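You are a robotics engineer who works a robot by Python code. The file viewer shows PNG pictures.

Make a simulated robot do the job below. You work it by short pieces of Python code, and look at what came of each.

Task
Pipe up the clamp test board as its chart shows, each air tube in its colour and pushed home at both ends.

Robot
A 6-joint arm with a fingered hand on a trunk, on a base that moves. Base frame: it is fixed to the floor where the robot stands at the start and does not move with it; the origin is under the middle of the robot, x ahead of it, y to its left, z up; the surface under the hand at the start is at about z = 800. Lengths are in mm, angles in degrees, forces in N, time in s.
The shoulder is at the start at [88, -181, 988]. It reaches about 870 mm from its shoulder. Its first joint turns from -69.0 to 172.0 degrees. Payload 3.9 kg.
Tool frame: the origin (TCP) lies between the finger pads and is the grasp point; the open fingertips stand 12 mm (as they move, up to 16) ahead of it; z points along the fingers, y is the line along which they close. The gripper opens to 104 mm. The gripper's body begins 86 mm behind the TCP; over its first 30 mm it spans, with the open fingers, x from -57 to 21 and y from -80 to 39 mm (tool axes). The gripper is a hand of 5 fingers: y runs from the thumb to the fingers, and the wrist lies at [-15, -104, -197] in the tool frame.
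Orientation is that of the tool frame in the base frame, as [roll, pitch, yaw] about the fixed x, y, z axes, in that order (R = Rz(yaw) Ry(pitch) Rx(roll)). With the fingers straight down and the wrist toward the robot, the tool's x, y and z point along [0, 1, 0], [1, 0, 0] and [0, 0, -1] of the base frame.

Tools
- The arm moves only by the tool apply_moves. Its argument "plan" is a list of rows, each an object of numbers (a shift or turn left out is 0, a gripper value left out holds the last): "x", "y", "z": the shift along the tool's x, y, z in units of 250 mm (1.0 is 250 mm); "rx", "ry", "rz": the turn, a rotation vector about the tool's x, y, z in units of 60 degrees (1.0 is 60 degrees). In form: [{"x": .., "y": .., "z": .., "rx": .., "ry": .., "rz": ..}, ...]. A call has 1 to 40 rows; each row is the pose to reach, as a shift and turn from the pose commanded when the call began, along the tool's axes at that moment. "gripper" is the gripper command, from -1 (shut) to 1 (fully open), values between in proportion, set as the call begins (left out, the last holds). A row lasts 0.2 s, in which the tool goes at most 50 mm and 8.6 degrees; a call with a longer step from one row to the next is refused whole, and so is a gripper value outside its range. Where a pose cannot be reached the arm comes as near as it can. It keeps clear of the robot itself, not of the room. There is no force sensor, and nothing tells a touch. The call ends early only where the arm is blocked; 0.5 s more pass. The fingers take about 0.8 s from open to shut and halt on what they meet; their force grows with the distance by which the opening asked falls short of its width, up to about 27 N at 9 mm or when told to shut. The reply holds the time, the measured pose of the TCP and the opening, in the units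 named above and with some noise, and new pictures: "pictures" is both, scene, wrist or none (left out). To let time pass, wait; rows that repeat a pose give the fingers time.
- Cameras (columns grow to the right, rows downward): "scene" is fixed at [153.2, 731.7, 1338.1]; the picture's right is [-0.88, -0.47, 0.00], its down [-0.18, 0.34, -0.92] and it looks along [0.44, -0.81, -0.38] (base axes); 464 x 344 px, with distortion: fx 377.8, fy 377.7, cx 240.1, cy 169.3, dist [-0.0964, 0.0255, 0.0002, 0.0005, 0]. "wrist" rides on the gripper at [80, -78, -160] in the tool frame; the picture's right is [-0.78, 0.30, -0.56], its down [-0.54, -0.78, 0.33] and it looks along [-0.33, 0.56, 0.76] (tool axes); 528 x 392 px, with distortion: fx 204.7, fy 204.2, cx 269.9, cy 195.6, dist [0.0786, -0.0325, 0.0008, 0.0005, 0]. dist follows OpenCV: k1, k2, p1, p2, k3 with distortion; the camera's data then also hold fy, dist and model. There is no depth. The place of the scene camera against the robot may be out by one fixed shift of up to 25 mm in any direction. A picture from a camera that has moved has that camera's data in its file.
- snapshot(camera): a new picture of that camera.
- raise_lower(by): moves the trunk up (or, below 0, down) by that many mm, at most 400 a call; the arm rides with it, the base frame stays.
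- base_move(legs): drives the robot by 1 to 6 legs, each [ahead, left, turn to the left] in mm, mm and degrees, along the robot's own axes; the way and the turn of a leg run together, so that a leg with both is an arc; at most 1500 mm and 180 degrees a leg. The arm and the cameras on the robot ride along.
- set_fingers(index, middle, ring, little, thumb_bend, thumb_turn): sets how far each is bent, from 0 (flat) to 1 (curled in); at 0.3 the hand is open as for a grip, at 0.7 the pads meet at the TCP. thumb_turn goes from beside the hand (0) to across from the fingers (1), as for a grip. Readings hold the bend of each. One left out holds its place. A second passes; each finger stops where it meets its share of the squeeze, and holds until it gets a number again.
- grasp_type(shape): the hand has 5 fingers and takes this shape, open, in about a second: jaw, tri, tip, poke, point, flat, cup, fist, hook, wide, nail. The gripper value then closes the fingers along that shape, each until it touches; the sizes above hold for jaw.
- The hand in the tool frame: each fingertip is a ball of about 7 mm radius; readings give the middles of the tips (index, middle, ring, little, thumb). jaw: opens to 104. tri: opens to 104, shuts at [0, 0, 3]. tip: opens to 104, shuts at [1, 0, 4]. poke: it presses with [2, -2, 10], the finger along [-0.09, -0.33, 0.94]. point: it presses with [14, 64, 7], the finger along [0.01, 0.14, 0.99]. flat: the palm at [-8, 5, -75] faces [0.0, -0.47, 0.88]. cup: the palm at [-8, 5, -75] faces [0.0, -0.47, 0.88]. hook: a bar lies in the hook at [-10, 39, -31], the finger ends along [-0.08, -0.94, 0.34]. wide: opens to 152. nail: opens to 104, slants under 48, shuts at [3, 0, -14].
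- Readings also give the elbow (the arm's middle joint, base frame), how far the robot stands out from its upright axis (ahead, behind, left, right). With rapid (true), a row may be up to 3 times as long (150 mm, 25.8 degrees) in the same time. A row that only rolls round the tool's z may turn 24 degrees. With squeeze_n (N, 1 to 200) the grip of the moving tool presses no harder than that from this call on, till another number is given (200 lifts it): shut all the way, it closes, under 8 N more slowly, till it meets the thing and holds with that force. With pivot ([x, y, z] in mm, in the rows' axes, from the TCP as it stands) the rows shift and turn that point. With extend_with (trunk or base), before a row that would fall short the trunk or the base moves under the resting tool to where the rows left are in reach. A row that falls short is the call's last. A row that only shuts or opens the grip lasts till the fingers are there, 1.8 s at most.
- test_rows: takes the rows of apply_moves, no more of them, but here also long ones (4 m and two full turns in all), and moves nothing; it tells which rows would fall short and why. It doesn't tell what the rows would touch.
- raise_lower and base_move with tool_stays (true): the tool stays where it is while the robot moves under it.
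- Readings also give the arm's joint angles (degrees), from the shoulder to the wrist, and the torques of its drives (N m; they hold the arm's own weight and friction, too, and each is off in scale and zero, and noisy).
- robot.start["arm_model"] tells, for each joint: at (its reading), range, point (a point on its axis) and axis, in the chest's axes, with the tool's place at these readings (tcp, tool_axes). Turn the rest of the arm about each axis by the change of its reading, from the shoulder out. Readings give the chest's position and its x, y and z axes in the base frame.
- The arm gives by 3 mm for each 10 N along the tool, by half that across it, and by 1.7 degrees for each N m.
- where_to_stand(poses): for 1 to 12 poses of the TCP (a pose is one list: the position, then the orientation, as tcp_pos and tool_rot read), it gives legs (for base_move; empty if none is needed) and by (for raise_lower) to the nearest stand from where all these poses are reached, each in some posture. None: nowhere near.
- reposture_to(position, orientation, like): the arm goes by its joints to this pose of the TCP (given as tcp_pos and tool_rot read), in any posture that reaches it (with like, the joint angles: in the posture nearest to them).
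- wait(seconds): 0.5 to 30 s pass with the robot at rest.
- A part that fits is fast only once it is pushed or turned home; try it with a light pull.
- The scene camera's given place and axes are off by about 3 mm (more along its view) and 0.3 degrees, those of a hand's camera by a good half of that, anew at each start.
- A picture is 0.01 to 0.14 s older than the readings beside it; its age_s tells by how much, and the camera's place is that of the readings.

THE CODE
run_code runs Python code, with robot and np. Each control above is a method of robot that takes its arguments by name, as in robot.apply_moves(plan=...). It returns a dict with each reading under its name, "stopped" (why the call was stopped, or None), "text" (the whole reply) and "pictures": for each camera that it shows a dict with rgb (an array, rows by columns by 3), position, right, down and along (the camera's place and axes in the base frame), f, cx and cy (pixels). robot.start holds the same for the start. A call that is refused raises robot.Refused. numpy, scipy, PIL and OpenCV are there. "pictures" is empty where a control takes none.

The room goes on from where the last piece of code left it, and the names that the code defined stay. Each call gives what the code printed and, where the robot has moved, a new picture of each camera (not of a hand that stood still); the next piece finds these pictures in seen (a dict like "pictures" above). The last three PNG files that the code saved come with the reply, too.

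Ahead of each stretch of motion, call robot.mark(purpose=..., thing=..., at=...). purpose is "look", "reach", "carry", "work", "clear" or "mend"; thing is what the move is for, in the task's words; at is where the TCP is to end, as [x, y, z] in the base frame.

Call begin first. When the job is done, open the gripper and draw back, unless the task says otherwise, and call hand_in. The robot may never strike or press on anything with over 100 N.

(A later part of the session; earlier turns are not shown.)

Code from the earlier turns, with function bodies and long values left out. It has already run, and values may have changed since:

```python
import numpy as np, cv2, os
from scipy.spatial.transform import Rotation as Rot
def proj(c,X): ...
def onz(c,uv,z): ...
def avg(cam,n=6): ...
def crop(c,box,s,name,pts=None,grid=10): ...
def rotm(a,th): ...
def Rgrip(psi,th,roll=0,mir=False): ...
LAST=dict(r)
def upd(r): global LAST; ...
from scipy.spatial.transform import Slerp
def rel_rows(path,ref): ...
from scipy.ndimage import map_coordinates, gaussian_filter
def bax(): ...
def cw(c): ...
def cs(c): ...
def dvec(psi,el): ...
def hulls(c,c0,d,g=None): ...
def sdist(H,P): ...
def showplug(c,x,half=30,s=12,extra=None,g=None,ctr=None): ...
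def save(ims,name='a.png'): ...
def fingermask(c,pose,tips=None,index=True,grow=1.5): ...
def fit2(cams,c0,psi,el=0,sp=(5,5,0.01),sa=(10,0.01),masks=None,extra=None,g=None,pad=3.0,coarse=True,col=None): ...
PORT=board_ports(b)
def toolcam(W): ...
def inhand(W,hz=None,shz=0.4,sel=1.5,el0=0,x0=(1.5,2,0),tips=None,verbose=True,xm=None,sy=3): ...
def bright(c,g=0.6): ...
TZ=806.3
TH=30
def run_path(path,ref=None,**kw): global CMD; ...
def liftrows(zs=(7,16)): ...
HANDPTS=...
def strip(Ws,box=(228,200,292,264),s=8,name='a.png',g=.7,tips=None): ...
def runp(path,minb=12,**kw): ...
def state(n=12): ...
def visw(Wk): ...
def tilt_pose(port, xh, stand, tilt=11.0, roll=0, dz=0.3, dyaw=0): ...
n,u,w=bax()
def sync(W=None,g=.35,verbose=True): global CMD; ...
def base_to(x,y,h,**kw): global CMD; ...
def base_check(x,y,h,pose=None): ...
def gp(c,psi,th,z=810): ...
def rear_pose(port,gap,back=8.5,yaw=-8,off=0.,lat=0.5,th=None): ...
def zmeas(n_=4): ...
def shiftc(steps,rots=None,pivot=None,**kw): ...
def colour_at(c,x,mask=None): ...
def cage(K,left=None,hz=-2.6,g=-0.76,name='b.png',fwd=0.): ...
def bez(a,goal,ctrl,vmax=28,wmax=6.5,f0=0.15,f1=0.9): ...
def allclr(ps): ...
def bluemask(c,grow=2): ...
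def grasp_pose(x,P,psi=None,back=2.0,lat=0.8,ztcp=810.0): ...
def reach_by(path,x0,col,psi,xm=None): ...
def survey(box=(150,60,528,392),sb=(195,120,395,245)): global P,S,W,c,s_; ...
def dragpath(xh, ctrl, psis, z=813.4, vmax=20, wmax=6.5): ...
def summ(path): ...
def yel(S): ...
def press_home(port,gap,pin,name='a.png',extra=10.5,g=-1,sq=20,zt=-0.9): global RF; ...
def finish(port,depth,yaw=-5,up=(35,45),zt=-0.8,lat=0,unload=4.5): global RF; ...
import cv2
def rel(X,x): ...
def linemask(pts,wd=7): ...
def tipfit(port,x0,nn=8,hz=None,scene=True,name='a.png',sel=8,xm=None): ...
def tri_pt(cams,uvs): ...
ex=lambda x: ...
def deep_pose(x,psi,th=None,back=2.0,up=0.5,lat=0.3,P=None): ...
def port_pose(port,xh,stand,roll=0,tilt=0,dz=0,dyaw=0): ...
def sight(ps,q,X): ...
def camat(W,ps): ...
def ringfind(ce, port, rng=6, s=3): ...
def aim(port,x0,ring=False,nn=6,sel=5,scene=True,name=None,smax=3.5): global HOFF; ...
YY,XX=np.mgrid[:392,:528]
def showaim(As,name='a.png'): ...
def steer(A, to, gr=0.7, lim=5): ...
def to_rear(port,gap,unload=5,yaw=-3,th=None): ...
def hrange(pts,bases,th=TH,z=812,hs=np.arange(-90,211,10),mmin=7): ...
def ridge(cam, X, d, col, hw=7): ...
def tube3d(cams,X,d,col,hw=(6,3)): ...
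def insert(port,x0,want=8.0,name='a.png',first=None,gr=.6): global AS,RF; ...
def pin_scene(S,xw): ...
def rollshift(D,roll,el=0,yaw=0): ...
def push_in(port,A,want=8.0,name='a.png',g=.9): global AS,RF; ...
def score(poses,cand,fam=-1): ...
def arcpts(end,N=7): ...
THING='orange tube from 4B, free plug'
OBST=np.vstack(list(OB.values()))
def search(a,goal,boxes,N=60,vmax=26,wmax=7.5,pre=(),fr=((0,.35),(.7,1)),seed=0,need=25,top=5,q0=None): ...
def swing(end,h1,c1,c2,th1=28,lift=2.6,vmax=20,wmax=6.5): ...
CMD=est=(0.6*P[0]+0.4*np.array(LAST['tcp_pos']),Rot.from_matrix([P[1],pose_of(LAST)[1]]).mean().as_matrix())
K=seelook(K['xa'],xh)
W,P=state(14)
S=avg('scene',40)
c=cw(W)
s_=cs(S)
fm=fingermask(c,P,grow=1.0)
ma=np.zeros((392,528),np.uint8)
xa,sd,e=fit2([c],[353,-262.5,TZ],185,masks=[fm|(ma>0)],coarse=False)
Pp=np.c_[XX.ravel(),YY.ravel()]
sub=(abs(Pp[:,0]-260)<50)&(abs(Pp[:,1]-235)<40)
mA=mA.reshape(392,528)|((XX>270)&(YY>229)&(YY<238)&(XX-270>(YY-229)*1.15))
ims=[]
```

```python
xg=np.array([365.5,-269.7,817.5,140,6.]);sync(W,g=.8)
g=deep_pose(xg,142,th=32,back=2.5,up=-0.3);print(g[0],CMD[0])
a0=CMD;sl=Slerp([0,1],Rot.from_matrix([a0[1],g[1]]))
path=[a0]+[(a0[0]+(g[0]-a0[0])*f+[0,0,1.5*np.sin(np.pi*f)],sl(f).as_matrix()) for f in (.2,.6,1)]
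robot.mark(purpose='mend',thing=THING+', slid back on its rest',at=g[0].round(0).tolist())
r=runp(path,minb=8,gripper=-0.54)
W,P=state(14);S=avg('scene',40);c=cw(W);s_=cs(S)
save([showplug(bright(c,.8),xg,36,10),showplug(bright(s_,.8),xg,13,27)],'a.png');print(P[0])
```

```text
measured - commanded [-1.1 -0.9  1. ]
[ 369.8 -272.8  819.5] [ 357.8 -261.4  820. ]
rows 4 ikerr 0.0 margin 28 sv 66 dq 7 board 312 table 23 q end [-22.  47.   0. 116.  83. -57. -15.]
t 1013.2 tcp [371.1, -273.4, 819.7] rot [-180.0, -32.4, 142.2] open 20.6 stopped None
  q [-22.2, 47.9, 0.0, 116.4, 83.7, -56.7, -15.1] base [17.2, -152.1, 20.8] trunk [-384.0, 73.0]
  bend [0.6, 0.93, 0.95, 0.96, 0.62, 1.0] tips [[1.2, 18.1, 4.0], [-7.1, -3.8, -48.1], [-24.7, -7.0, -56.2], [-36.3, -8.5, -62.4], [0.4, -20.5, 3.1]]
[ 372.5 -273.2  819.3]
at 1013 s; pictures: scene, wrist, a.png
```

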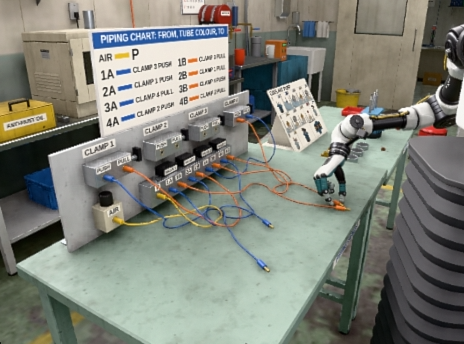

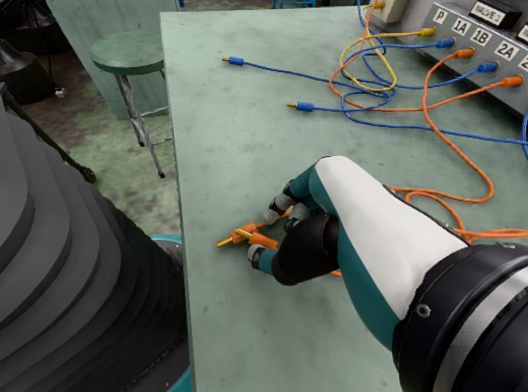

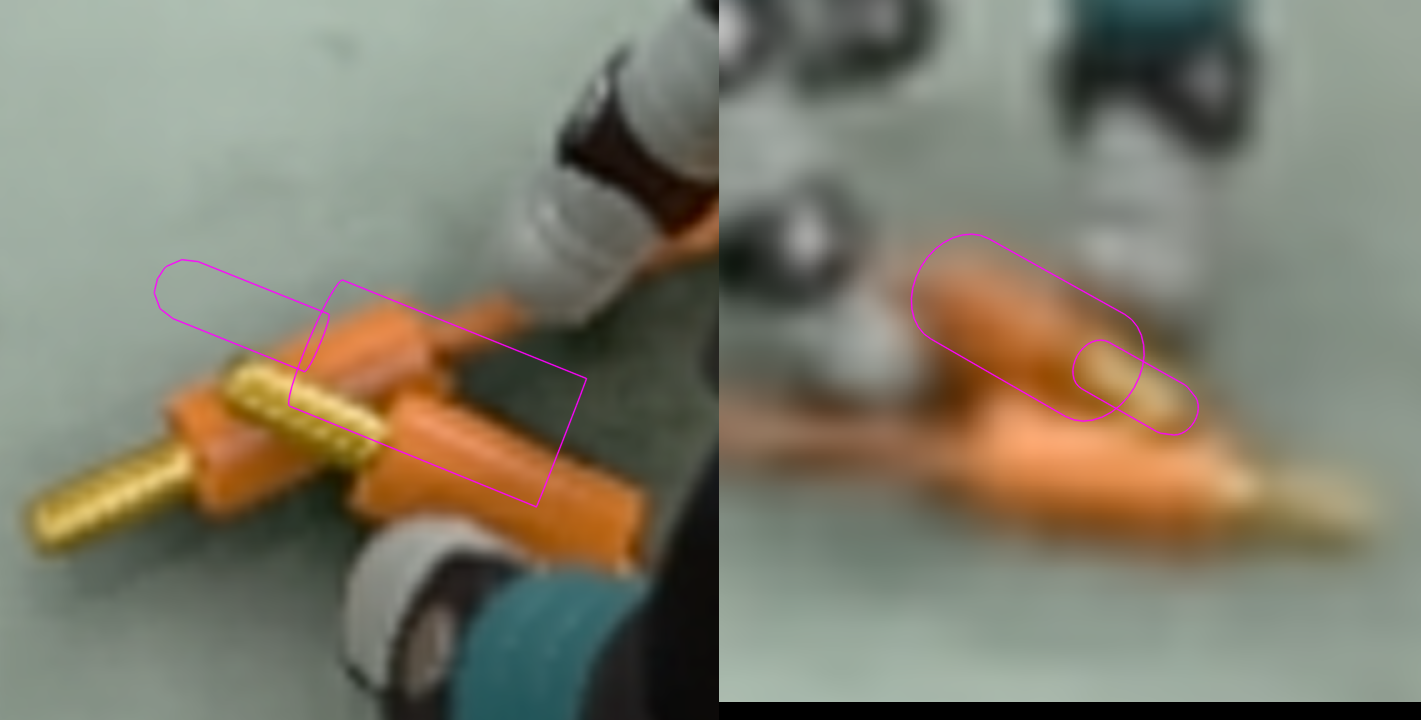

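```python
fm=fingermask(c,P,grow=1.0)
ctr=proj(c,xg[:3]+8*dvec(xg[3],xg[4]))[0];print(ctr)
def px(a,b):return ctr-36+np.array([a,b])/10
poly=np.array([px(215,350),px(400,380),px(660,480),px(640,620),px(340,520),px(215,420)])
ma=np.zeros((392,528),np.uint8);cv2.fillPoly(ma,[np.round(poly).astype(np.int32)],1)
xa,sd,e=fit2([c],[353,-261.5,TZ],188,masks=[fm|(ma>0)],coarse=False);print('anvil',xa,sd,e)
mA=np.zeros(len(Pp),bool)
for H in hulls(c,xa[:3],dvec(xa[3],0),None)[:2]:mA[sub]|=sdist(H,Pp[sub])<1.5
mA=mA.reshape(392,528)
ims=[]
for z,el in [(809,12),(810,16),(811,14),(812,10)]:
    tip=onz(c,[px(252,388)],z+26*np.sin(np.radians(el)))[0];rt=onz(c,[px(382,444)],z+12.5*np.sin(np.radians(el)))[0];d=tip-rt;L=np.linalg.norm(d);d/=L
    X=tip-26*d;xx=np.r_[X,np.degrees(np.arctan2(d[1],d[0])),np.degrees(np.arcsin(d[2]))];print(xx,L)
    im2=showplug(bright(s_,.8),xx,10,21,ctr=proj(s_,[xa[:3]+[6,-6,4]])[0]);box=proj(s_,[xa[:3]+[6,-6,4]])[0]-10
    for H in hulls(s_,xa[:3],dvec(xa[3],0),None)[:2]:cv2.polylines(im2,[np.round((H-box)*21*8).astype(np.int32)],True,(0,255,255),1,cv2.LINE_AA,3)
    ims.append(np.vstack([showplug(bright(c,.8),xx,30,7),im2]))
save(ims,'a.png')
```

```text
[248.8 227.8]
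anvil [ 354.6 -261.8  806.3  188.5    0. ] [0.1 0.1 0.  0.3 0. ] 7.291281434148235
[ 369.1 -278.2  809.   141.1   12. ] 13.531161258401276
[ 369.  -278.6  809.9  142.7   16.1] 13.400758070531568
Traceback (most recent call last):
  File "code541", line 16, in <module>
    ims.append(np.vstack([showplug(bright(c,.8),xx,30,7),im2]))
               ~~~~~~~~~^^^^^^^^^^^^^^^^^^^^^^^^^^^^^^^^^^^^^^
ValueError: all the input array dimensions except for the concatenation axis must match exactly, but along dimension 1, the array at index 0 has size 419 and the array at index 1 has size 420
at 1013 s; pictures: none, as the robot has not moved
```

```python
ims=[]
for z,el in [(809,12),(810,16),(811,14),(812,10)]:
    tip=onz(c,[px(252,388)],z+26*np.sin(np.radians(el)))[0];rt=onz(c,[px(382,444)],z+12.5*np.sin(np.radians(el)))[0];d=tip-rt;L=np.linalg.norm(d);d/=L
    X=tip-26*d;xx=np.r_[X,np.degrees(np.arctan2(d[1],d[0])),np.degrees(np.arcsin(d[2]))];print(xx,L)
    im2=showplug(bright(s_,.8),xx,10,21,ctr=proj(s_,[xa[:3]+[6,-6,4]])[0]);box=proj(s_,[xa[:3]+[6,-6,4]])[0]-10
    for H in hulls(s_,xa[:3],dvec(xa[3],0),None)[:2]:cv2.polylines(im2,[np.round((H-box)*21*8).astype(np.int32)],True,(0,255,255),1,cv2.LINE_AA,3)
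    ims.append(np.vstack([showplug(bright(c,.8),xx,30,7)[:418,:418],im2[:418,:418]]))
save(ims,'a.png')
```

```text
[ 369.1 -278.2  809.   141.1   12. ] 13.531161258401276
[ 369.  -278.6  809.9  142.7   16.1] 13.400758070531568
[ 369.  -279.1  810.9  141.9   14.2] 13.34625920504405
[ 368.9 -279.5  812.   140.3   10.1] 13.36753203338892
at 1013 s; pictures: a.png
```

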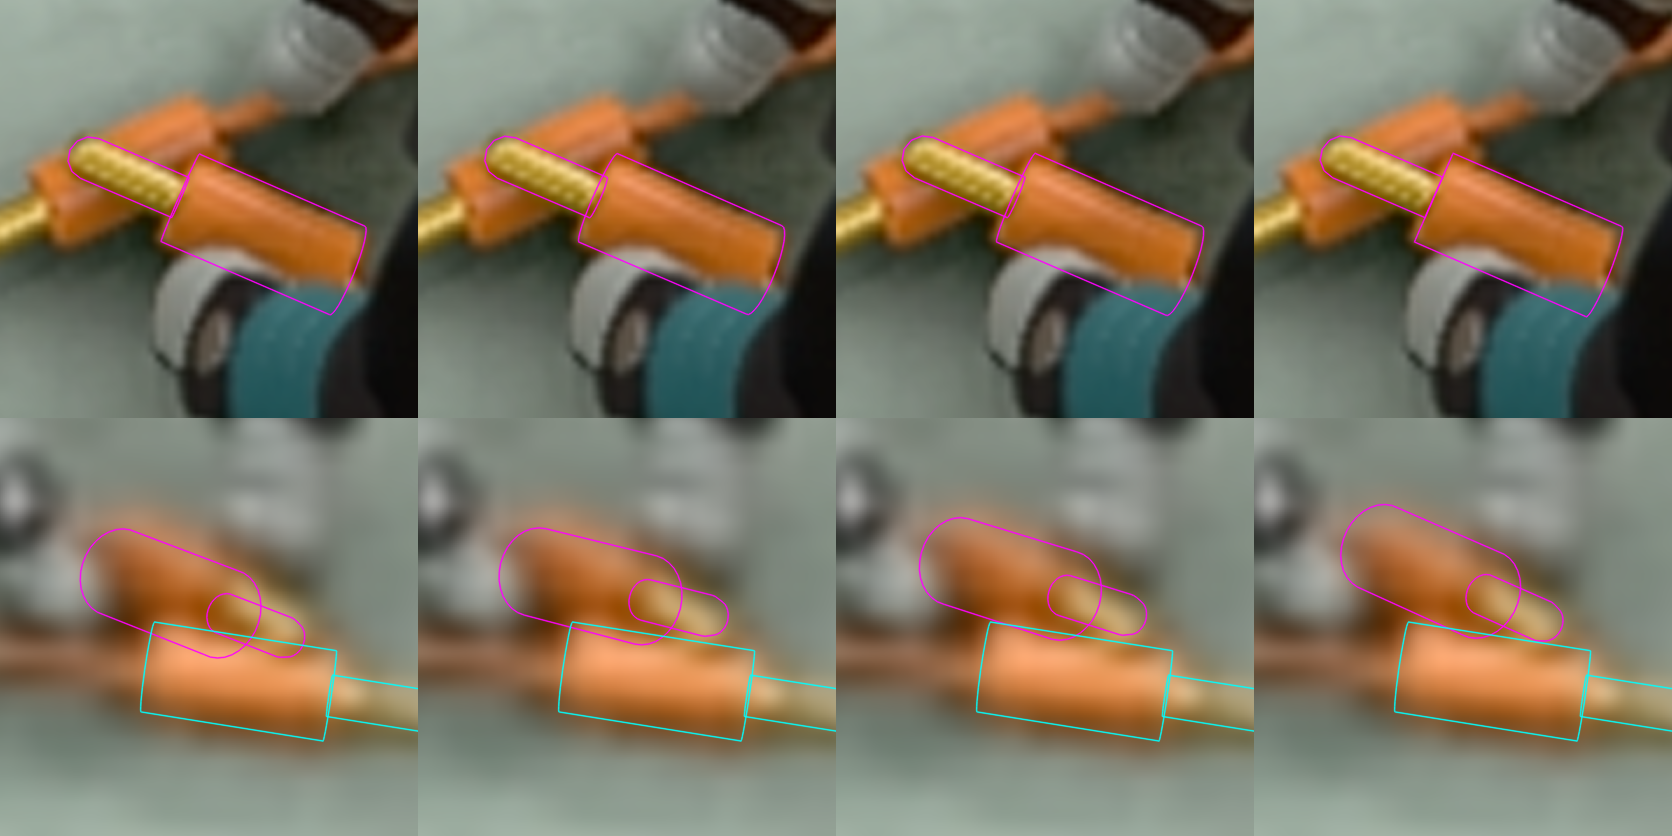

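```python
xg=np.array([368.9,-279.5,811.9,140.3,9.])
g=deep_pose(xg,140.3,th=36,back=2.0,up=-0.7,lat=1.2);g=(g[0]+np.r_[(CMD[0]-P[0])[:2],0],g[1]);print(g[0],CMD[0])
a0=CMD;sl=Slerp([0,1],Rot.from_matrix([a0[1],g[1]]))
path=[(a0[0]+(g[0]-a0[0])*np.array([f,f,f*f]),sl(f).as_matrix()) for f in (.5,.85,1)]
r=runp(path,minb=8);z,W1=zmeas(8);print('z',z,'target',g[0][2])
if abs(z-g[0][2])>.7:r=shiftc([(0,0,g[0][2]-z)])
r=upd(robot.apply_moves(plan=[dict(x=0)]*5,gripper=-1,squeeze_n=8));z,W=zmeas(8);print(z,r['fingertips'][0],r['fingertips'][4],'visw',visw(W)[3])
strip([W1,W],box=(222,204,286,264),s=9,name='b.png')
```

```text
[ 370.8 -281.3  813.2] [ 369.8 -272.8  819.5]
rows 3 ikerr 0.0 margin 30 sv 66 dq 3 board 325 table 17 q end [-22.  48.   0. 112.  90. -56. -18.]
t 1014.2 tcp [372.9, -282.7, 814.7] rot [-179.9, -36.4, 140.5] open 20.6 stopped None
  q [-21.9, 49.2, 0.0, 112.3, 90.5, -56.0, -17.8] base [17.2, -152.1, 20.8] trunk [-384.0, 73.0]
  bend [0.6, 0.93, 0.95, 0.96, 0.62, 1.0] tips [[1.2, 18.1, 4.0], [-7.1, -3.8, -48.1], [-24.7, -7.0, -56.2], [-36.3, -8.5, -62.4], [0.4, -20.5, 3.1]]
z 814.1650541636067 target 813.2425483331685
812.3256200180754 [0.2, 10.5, 3.5] [-0.2, -13.4, 3.5] visw 10.699999999999392
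at 1016 s; pictures: scene, wrist, b.png
```

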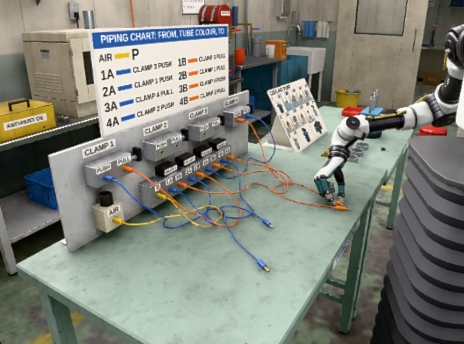

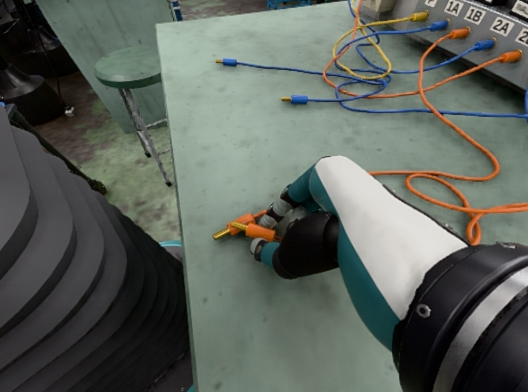

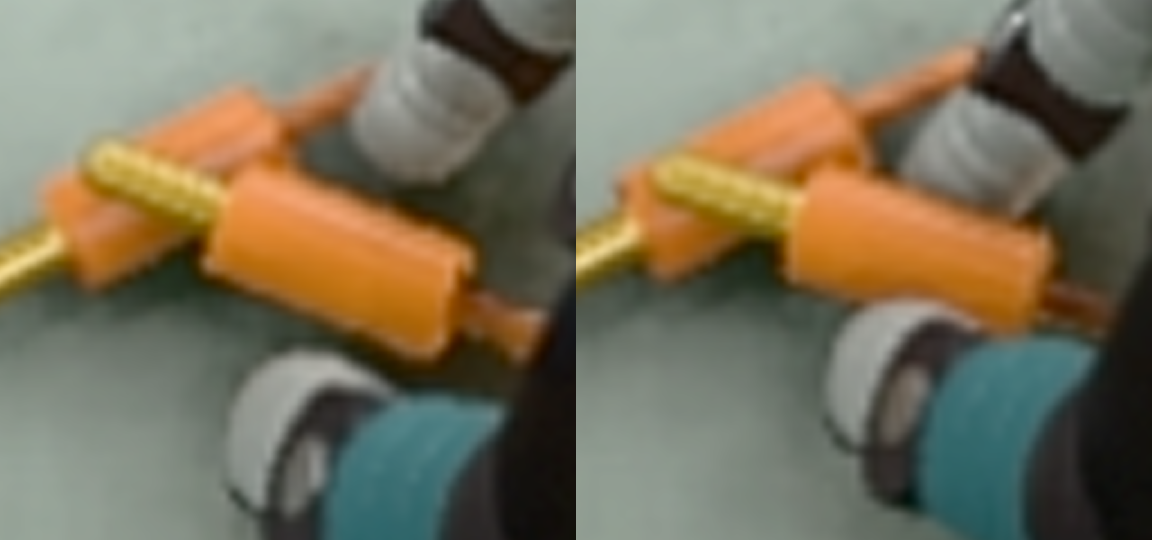

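```python
r=shiftc([(0,0,0),(0,0,1.0)],gripper=-0.7)
r=upd(robot.apply_moves(plan=[dict(x=0)]*3,gripper=-1,squeeze_n=8));z,W2=zmeas(8);print(z,r['fingertips'][0],r['fingertips'][4],'visw',visw(W2)[3])
strip([W,W2],box=(222,204,286,264),s=9,name='b.png')
```

```text
814.6342751406492 [1.0, 9.8, 3.2] [-0.3, -11.4, 2.8] visw 8.7999999999995
at 1019 s; pictures: scene, wrist, b.png
```

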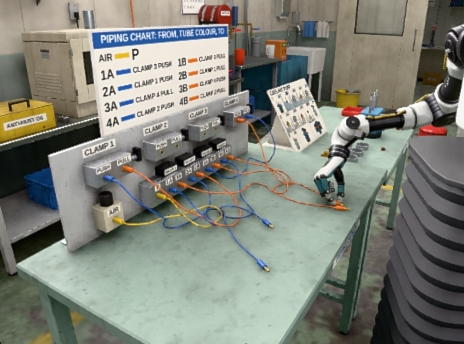

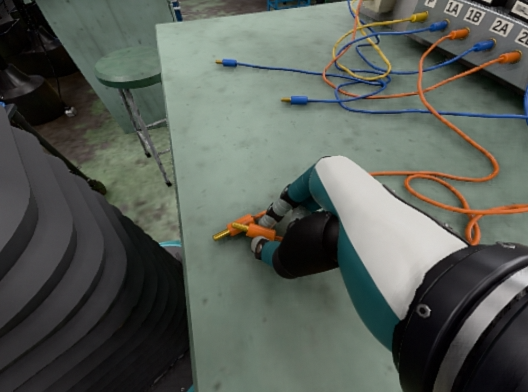

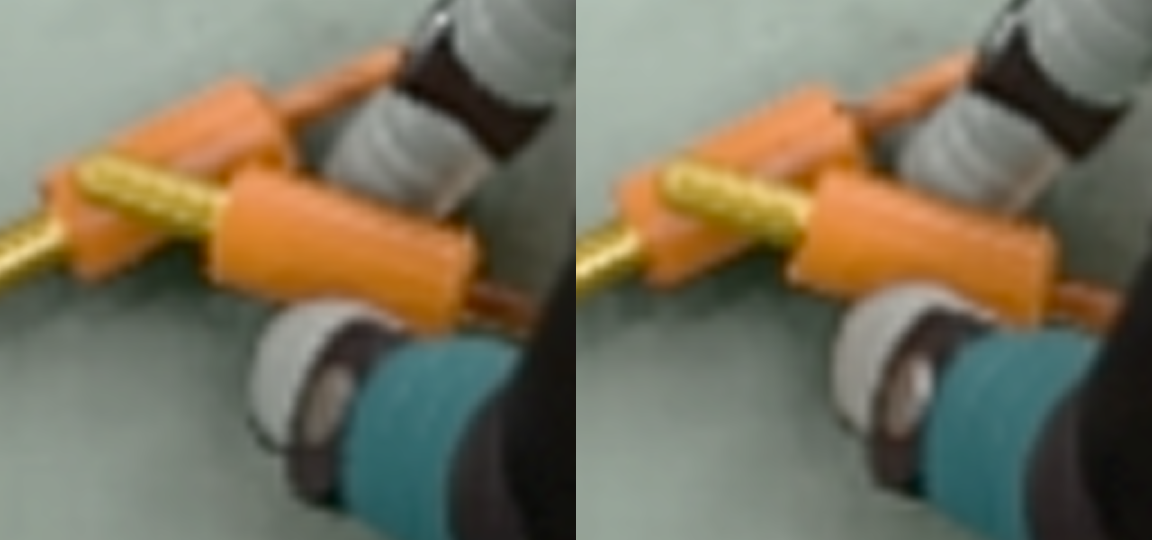

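```python
ct=toolcam(W2);mx=(XX<247)&(YY>np.interp(XX,[228,247],[230,236]))|((XX<256)&(YY<np.interp(XX,[228,247,256],[218,222,222])))
xh=np.array([4.3,2.0,-2.4,1.,0.]);save([showplug(bright(ct,.8),xh,36,8)],'c.png')
poses=[tilt_pose('C2PULL',xh,20,tilt=0,roll=35),tilt_pose('C2PULL',xh,-10,tilt=0,roll=35),rear_pose('C2PULL',-5,yaw=-5),gp((354,-262),182,TH),gp((480,-60),155,TH),tilt_pose('C2PUSH',xh,-10,tilt=0,roll=20),rear_pose('C2PUSH',-5,yaw=-5)]
cand=[(bx,by,h) for bx in (0,25) for by in range(-100,201,33) for h in (15,22,30,37)];s=score(poses,cand)
for i in np.argsort(-s[:,:5].min(1))[:8]:print(cand[i],s[i].round(0))
print()
for i in np.argsort(-s.min(1))[:5]:print(cand[i],s[i].round(0))
```

```text
(25, 32, 22) [19. 24. 22. 20. 30. 25.  1.]
(25, 65, 22) [19. 24. 26. 18. 32. 27. 14.]
(0, 131, 22) [24. 28. 19. 16. 30. 25.  7.]
(25, 98, 22) [19. 24. 26. 16. 34. 26. 21.]
(25, -67, 30) [ 16.  21.  16.  16.  35.  24. -99.]
(0, 98, 22) [23. 30. 15. 19. 30. 22. -5.]
(25, -1, 22) [ 19.  25.  15.  23.  29.  22. -99.]
(25, 131, 22) [20. 25. 27. 15. 32. 26. 26.]

(25, 98, 22) [19. 24. 26. 16. 34. 26. 21.]
(25, 131, 22) [20. 25. 27. 15. 32. 26. 26.]
(25, 65, 22) [19. 24. 26. 18. 32. 27. 14.]
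(25, 164, 22) [21. 26. 28. 13. 29. 26. 27.]
(0, 164, 22) [25. 25. 21. 13. 27. 26. 13.]
at 1019 s; pictures: c.png
```

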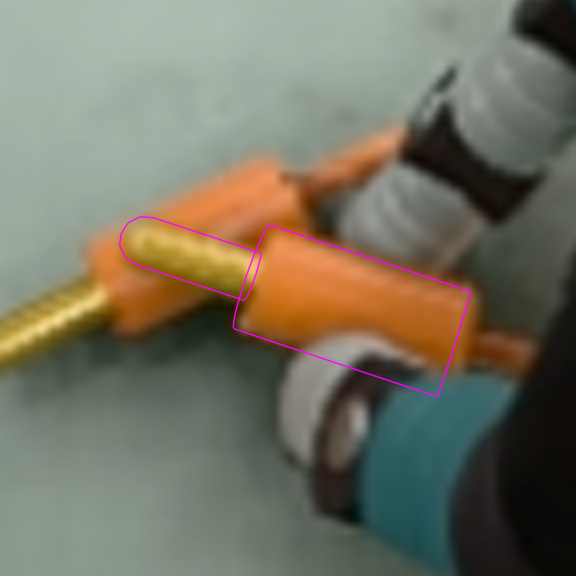

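```python
mid=(np.array([530,-338,915.]),Rgrip(48,TH,roll=8))
pre=liftrows((2.5,7,14))
path=search(pre[-1],mid,[((380,-300,860),(440,-240,900)),((460,-320,890),(530,-260,920))],N=25,pre=pre,fr=((0,.15),(.9,1)),vmax=24,wmax=7.5)
print(robot.test_rows(plan=rel_rows(path,CMD))['text'][:200]);print(base_check(25,98,22,mid).round(0))
b0=LAST['robot x, y, heading']
for t in np.linspace(0,1,9):
    b=np.array(b0)*(1-t)+np.array([25,98,22])*t;Q=rotm(w,np.radians(b[2]-b0[2]));pp=Q@(mid[0]-[b0[0],b0[1],0])+[b[0],b[1],0];C=pp+HANDPTS[:,:3]@(Q@mid[1]).T
    print(round((np.linalg.norm(C[:,None]-OBST[None],axis=2)-HANDPTS[:,3:4]).min()),end=' ')
```

```text
sv 55 mg 16 dq 12 clr 84 board 217 rows 18 [(430, -260, 860), (520, -280, 920)] (0.02, 0.99)
sv 53 mg 17 dq 13 clr 83 board 217 rows 18 [(390, -260, 870), (530, -290, 900)] (0.04, 0.98)
sv 51 mg 15 dq 13 clr 84 board 217 rows 18 [(380, -250, 890), (520, -260, 910)] (0.07, 0.98)
sv 51 mg 15 dq 13 clr 84 board 217 rows 18 [(410, -240, 870), (510, -310, 910)] (0.04, 0.92)
sv 55 mg 16 dq 13 clr 84 board 217 rows 18 [(390, -260, 860), (520, -270, 910)] (0.06, 0.91)
every row is in reach
fingertips at the last pose, as now bent (base frame): [[541.0, -343.0, 910.0], [513.0, -366.0, 959.0], [497.0, -377.0, 959.0], [489.0, -386.0, 958.0], [524.0, -330.0, 913.0]]
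[[ 530. -338.  915.  217.  114.]
 [ 532. -295.  915.  217.  114.]
 [ 534. -251.  915.  217.  114.]
 [ 536. -208.  915.  217.  114.]
 [ 538. -164.  915.  217.  114.]
 [ 540. -121.  915.  217.  114.]
 [ 542.  -77.  915.  217.  114.]]
84 92 103 118 119 108 101 98 97
at 1019 s; pictures: scene, wrist
```

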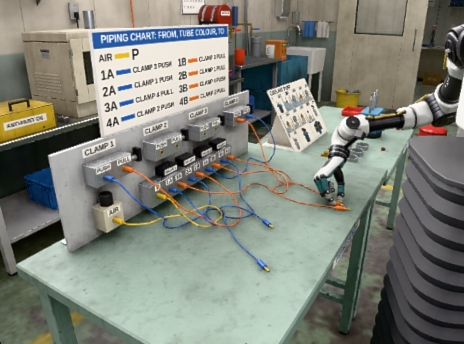

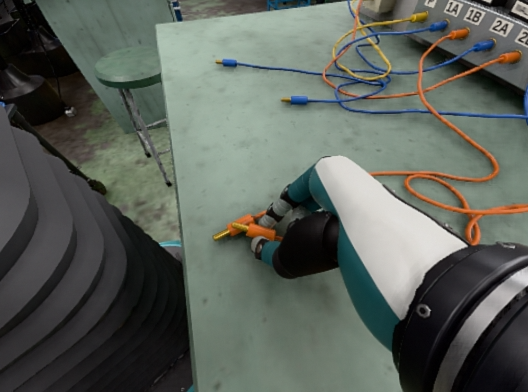

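```python
robot.mark(purpose='carry',thing=THING+' to CLAMP 2 PULL',at=poses[0][0].round(0).tolist())
r=run_path(path[:3]);r=runp(path[3:],minb=8,gripper=-1,squeeze_n=10)
W,P=state(6);x2,ct,m=inhand(W,hz=xh[2],x0=(xh[0],xh[1],xh[3]),sel=8);vw=visw(W)[3];print('visw',vw)
if vw>7.9 and colour_at(ct,x2,m)=='o':
    r=base_to(25,98,22);W,P=state(6);x2,ct,m=inhand(W,hz=xh[2],x0=(x2[0],x2[1],x2[3]),sel=8);print('visw',visw(W)[3]);sync(W)
s_=cs(avg('scene',15));save([showplug(bright(ct,.8),x2,36,8),crop(bright(s_,.85),(190,130,350,240),6,None,None,20)],'c.png')
```

```text
rows 15 ikerr 0.0 margin 16 sv 55 dq 12 board 217 table 36 q end [-11.  31.   0. 125.   6. -80.  90.]
t 1023.7 tcp [531.3, -338.6, 914.4] rot [-170.4, -27.3, 43.7] open 6.6 stopped None
  q [-10.7, 32.0, 0.0, 125.1, 7.2, -80.2, 90.6] base [17.2, -152.1, 20.8] trunk [-384.0, 73.0]
  bend [0.66, 1.0, 1.0, 1.0, 0.67, 1.0] tips [[1.0, 10.6, 3.7], [-7.4, -1.8, -58.8], [-25.2, -3.5, -65.5], [-36.9, -4.7, -69.4], [0.0, -10.2, 3.8]]
in hand [ 3.4  1.9 -2.4 -0.2  1.4] tip [32.3  1.8 -1.7] e 16.3
visw 8.699999999999505
base [25.8, 103.5, 21.9] t 1026.2 measured - commanded [-1.4 -5.6 -3.8] rot err 0.64
in hand [ 3.7  2.2 -2.4  2.4  1.5] tip [32.6  3.4 -1.6] e 16.6
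visw 8.599999999999511
measured - commanded [-1.5 -5.9 -2.9]
at 1027 s; pictures: scene, wrist, c.png
```

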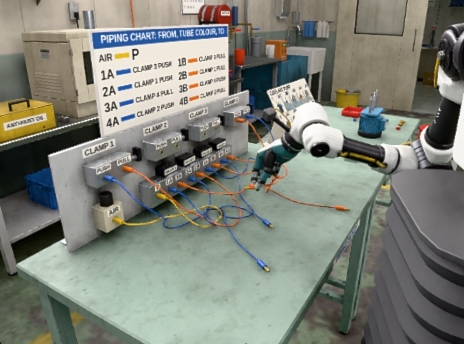

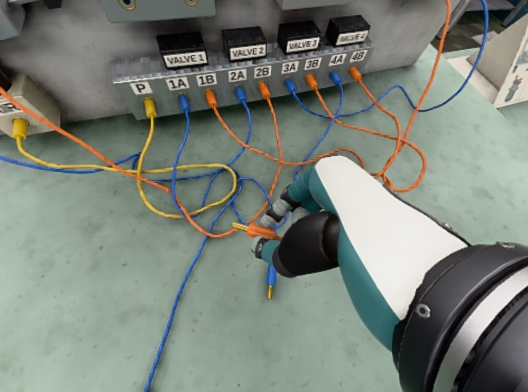

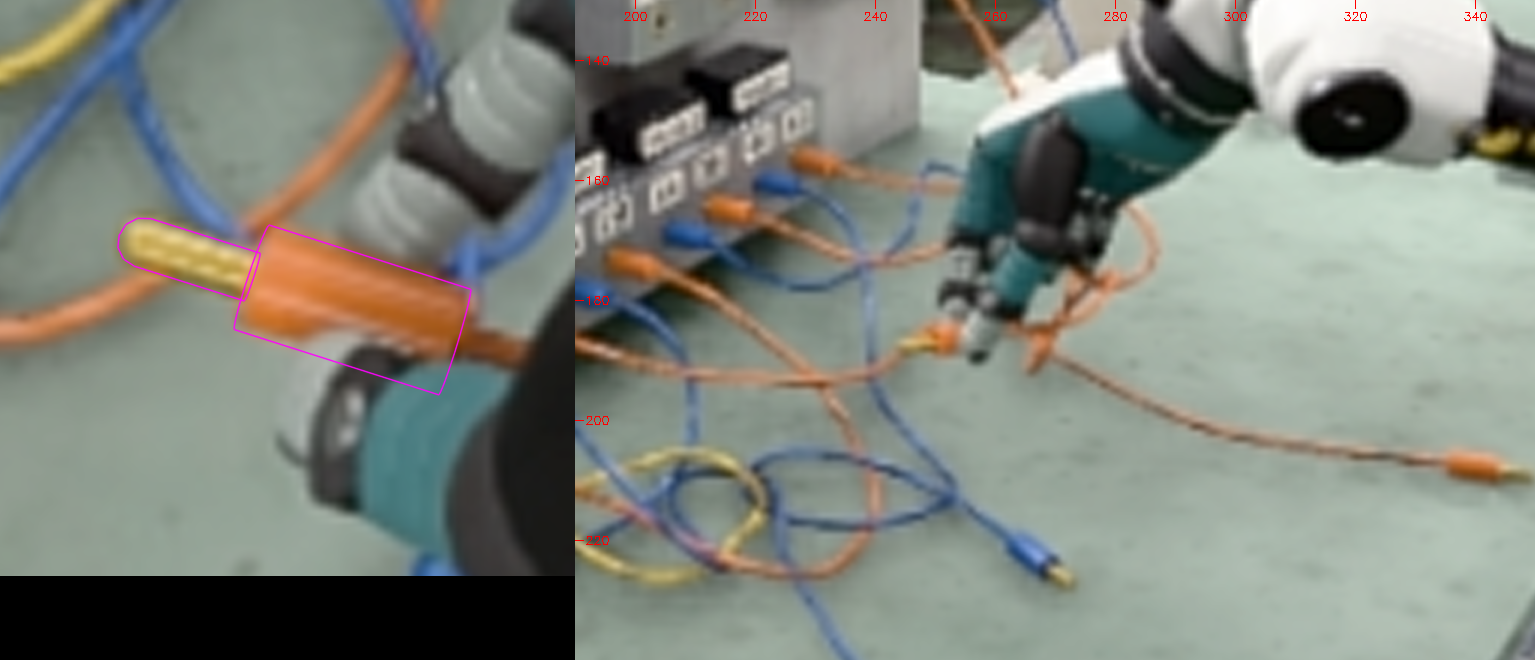

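```python
W,P=state(8);sync(W,g=.85)
xh=np.array([3.7,2.0,-2.4,2.,1.5])
goal=tilt_pose('C2PULL',xh,20,tilt=0,roll=35,dz=0)
path=bez(CMD,goal,[(610,-100,950),(690,-88,978)],24,7,0,.75);assert summ(path)
t=robot.test_rows(plan=rel_rows(path,CMD))['text'];assert 'every row' in t,t
r=runp(path,minb=8)
A=aim('C2PULL',xh,ring=True,sel=8);showaim([A],'a.png')
if 7.3<A['vw']<11 and A['e']<15 and np.abs(A['o'][1:]).max()<8:
    r=steer(A,-4.5,gr=.7);A2=aim('C2PULL',A['x'],ring=True,nn=10);showaim([A,A2],'a.png');A=A2
```

```text
measured - commanded [-1.  -3.6 -1.7]
rows 13 ikerr 0.0 margin 12 sv 57 dq 7 board 42 table 117 q end [ 42.  22.   0.  72.   7. -97. 122.]
obst 99.0 pin 98
rows 13 ikerr 0.0 margin 12 sv 57 dq 7 board 42 table 117 q end [ 42.  22.   0.  72.   7. -97. 122.]
t 1030.5 tcp [749.3, -88.5, 976.6] rot [-142.9, -19.9, -19.7] open 6.5 stopped None
  q [41.8, 22.2, 0.0, 73.0, 7.1, -97.9, 121.2] base [25.8, 103.4, 21.9] trunk [-384.0, 73.0]
  bend [0.66, 1.0, 1.0, 1.0, 0.68, 1.0] tips [[1.0, 10.6, 3.7], [-7.4, -1.8, -58.8], [-25.2, -3.5, -65.5], [-36.9, -4.7, -69.4], [0.0, -10.2, 3.8]]
ring [ 0.3 -1.8] 0.48 0.57 hand off [0.4 0.  0.1]
in hand [ 3.5  2.2 -2.4  4.5  2.3] e 7.5 tip [-18.7   1.2   1.6] yaw 1.8 el 1.7 visw 8.8 centre [0.4 0.8]
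pin above fit -2.5 mm (contrast 35)
   with scene: tip [-18.7   1.6  -0.2] yaw 2.3 el -0.5
ring [ 1.5 -3. ] 0.26 0.59 hand off [ 0.5 -0.8 -0.1]
in hand [ 3.3  2.2 -2.4  4.3  0.7] e 9.7 tip [-5.8 -1.4 -0. ] yaw 1.0 el 0.6 visw 8.7 centre [-1.8 -0.3]
pin above fit -2.7 mm (contrast 29)
   with scene: tip [-5.8 -1.  -2. ] yaw 1.5 el -1.9
at 1032 s; pictures: scene, wrist, a.png
```

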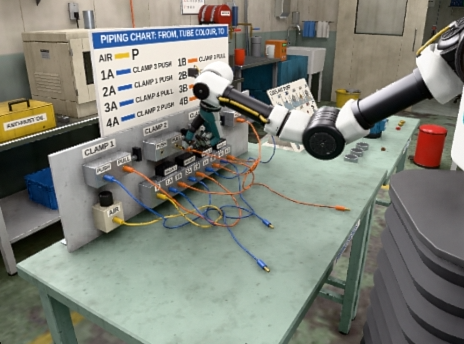

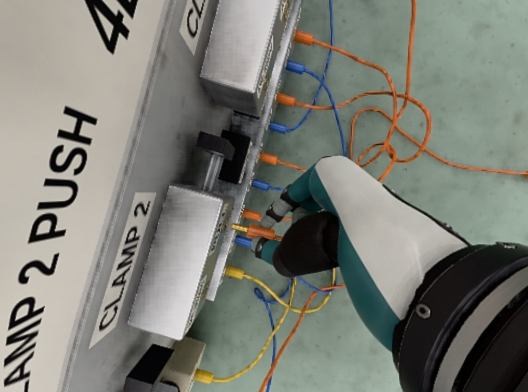

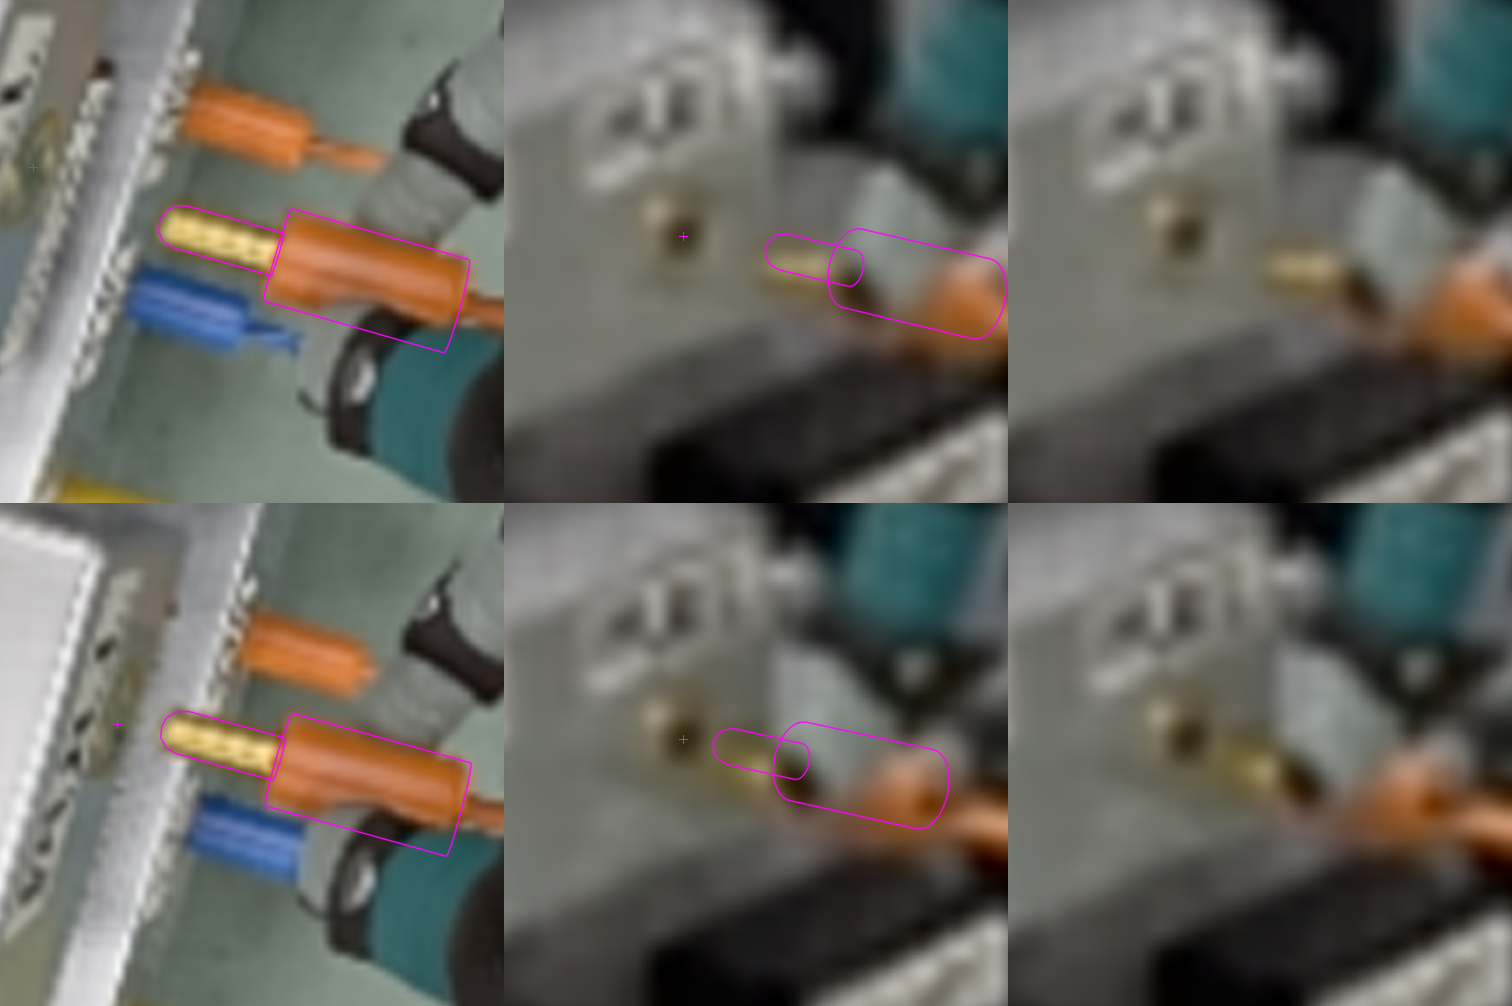

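```python
A=aim('C2PULL',A['x'],ring=True,nn=24);W=A['W'];ce=A['ce'];s_=cs(avg('scene',50))
th_=np.linspace(0,2*np.pi,17)[:-1];ring=[PORT['C2PULL']+7.6*(np.cos(t)*u+np.sin(t)*w) for t in th_]
axis=[PORT['C2PULL']-k*n for k in (0,5,10,15,20,30)]
save([crop(bright(cw(W),.9),(212,206,252,246),18,None,proj(ce,ring+axis),0),crop(bright(cw(W),.9),(212,206,252,246),18,None,None,0)],'a.png')
p_=proj(s_,[PORT['C2PULL']])[0];save([crop(bright(s_,.9),(p_[0]-6,p_[1]-8,p_[0]+18,p_[1]+10),34,None,proj(s_,axis),0),crop(bright(s_,.9),(p_[0]-6,p_[1]-8,p_[0]+18,p_[1]+10),34,None,None,0)],'b.png')
```

```text
ring [ 2.6 -3.6] 0.18 0.66 hand off [ 0.6 -1.8 -0.3]
in hand [ 3.2  2.4 -2.4  4.8  0.3] e 9.9 tip [-5.8 -1.  -0. ] yaw 1.6 el 0.4 visw 8.5 centre [-1.7 -0.2]
pin above fit -2.9 mm (contrast 26)
   with scene: tip [-5.8 -0.6 -2.1] yaw 2.2 el -2.2
at 1033 s; pictures: a.png, b.png
```

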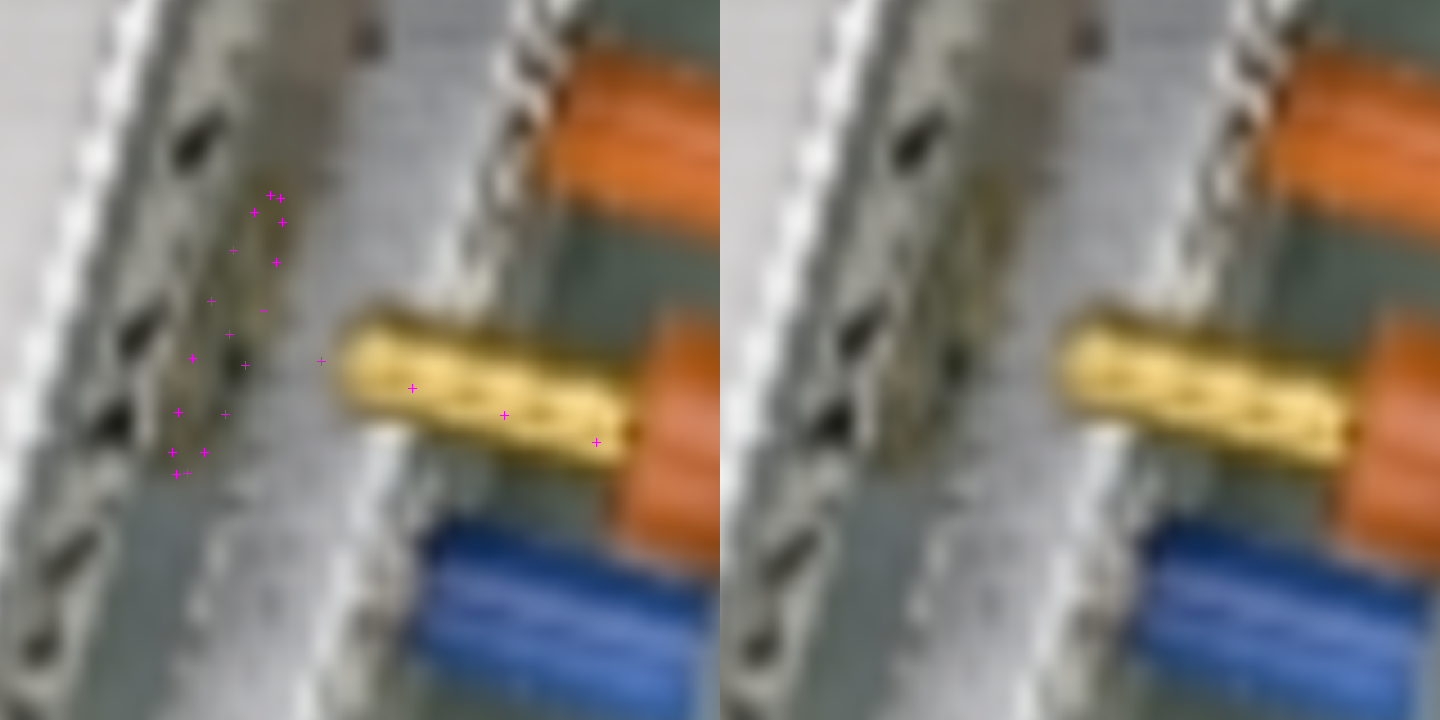

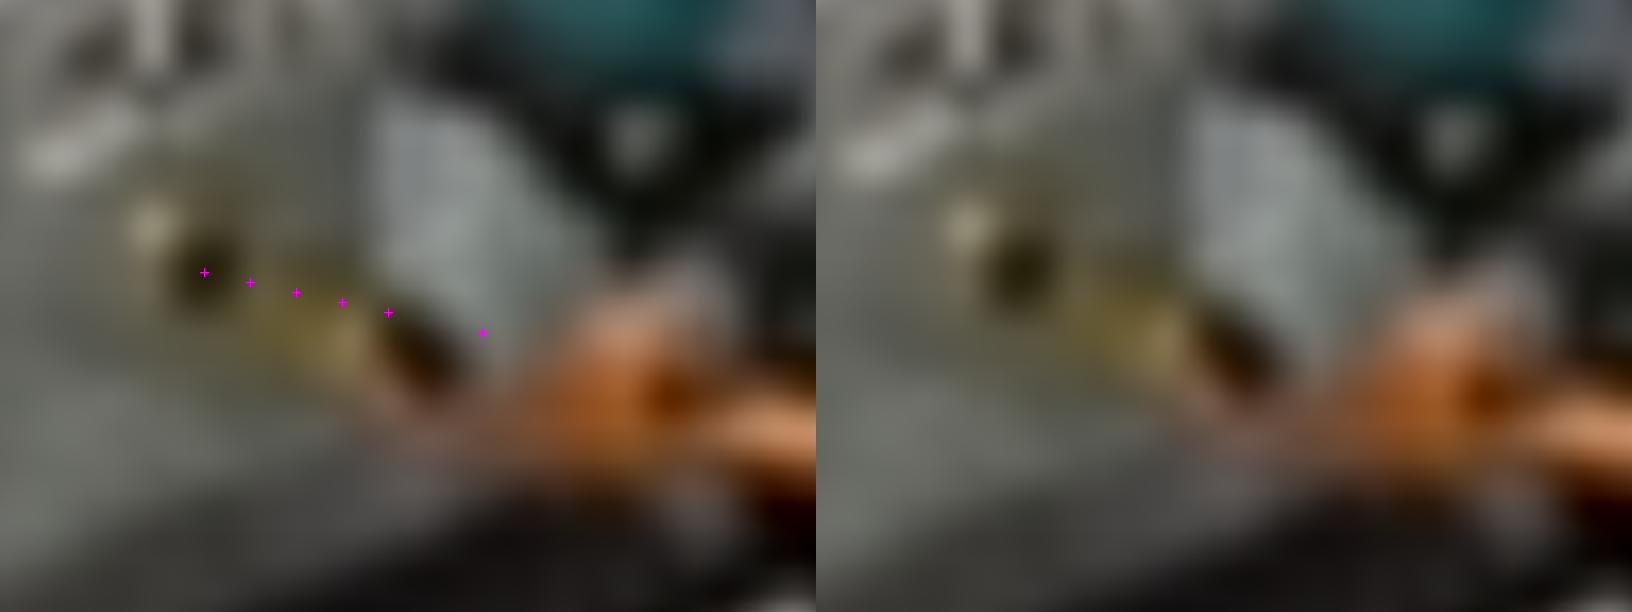

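```python
A['o']=np.array([-5.8,0.,-2.5]);A['yaw']=2.2;A['el']=0
r=steer(A,-3.0,gr=.8)
def ringside(A):
    # sideways place of the brass ring against its predicted place, seen along the face (mm, + = left)
    ce=A['ce'];P0=PORT[A['port']];us=np.arange(-16,16.1,.5);f=ce['rgb'].astype(float);Y=(f[...,0]+f[...,1])/2-f[...,2];pr=np.zeros(len(us))
    for dw in (-4,-2,0,2,4):
        uv=proj(ce,P0+np.outer(us,u)+dw*w);pr+=map_coordinates(Y,[uv[:,1],uv[:,0]],order=1)/5
    base=np.linspace(pr[:6].mean(),pr[-6:].mean(),len(us));p=pr-base;k=np.where(p>.45*min(p[us<-3].max(),p[us>3].max()))[0]
    print('ring edges',us[k[0]],us[k[-1]],'peak %.0f'%p.max());return (us[k[0]]+us[k[-1]])/2
A=aim('C2PULL',A['x'],nn=12);rs=ringside(A);showaim([A],'a.png')
ce=A['ce'];save([crop(bright(cw(A['W']),.9),(212,206,252,246),18,None,proj(ce,ring+axis),0),crop(bright(A['S'],.9),(p_[0]-6,p_[1]-8,p_[0]+18,p_[1]+10),34,None,proj(s_,axis),0)],'b.png')
```

```text
in hand [ 3.4  2.4 -2.4  5.6  1.6] e 10.9 tip [-2.8  0.6  3.3] yaw -0.3 el 2.1 visw 8.2 centre [0.8 2.4]
pin above fit -4.3 mm (contrast 10)
   with scene: tip [-2.8  0.6  3.3] yaw -0.3 el 2.1
ring edges -8.5 8.0 peak 14
at 1034 s; pictures: scene, wrist, a.png, b.png
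```

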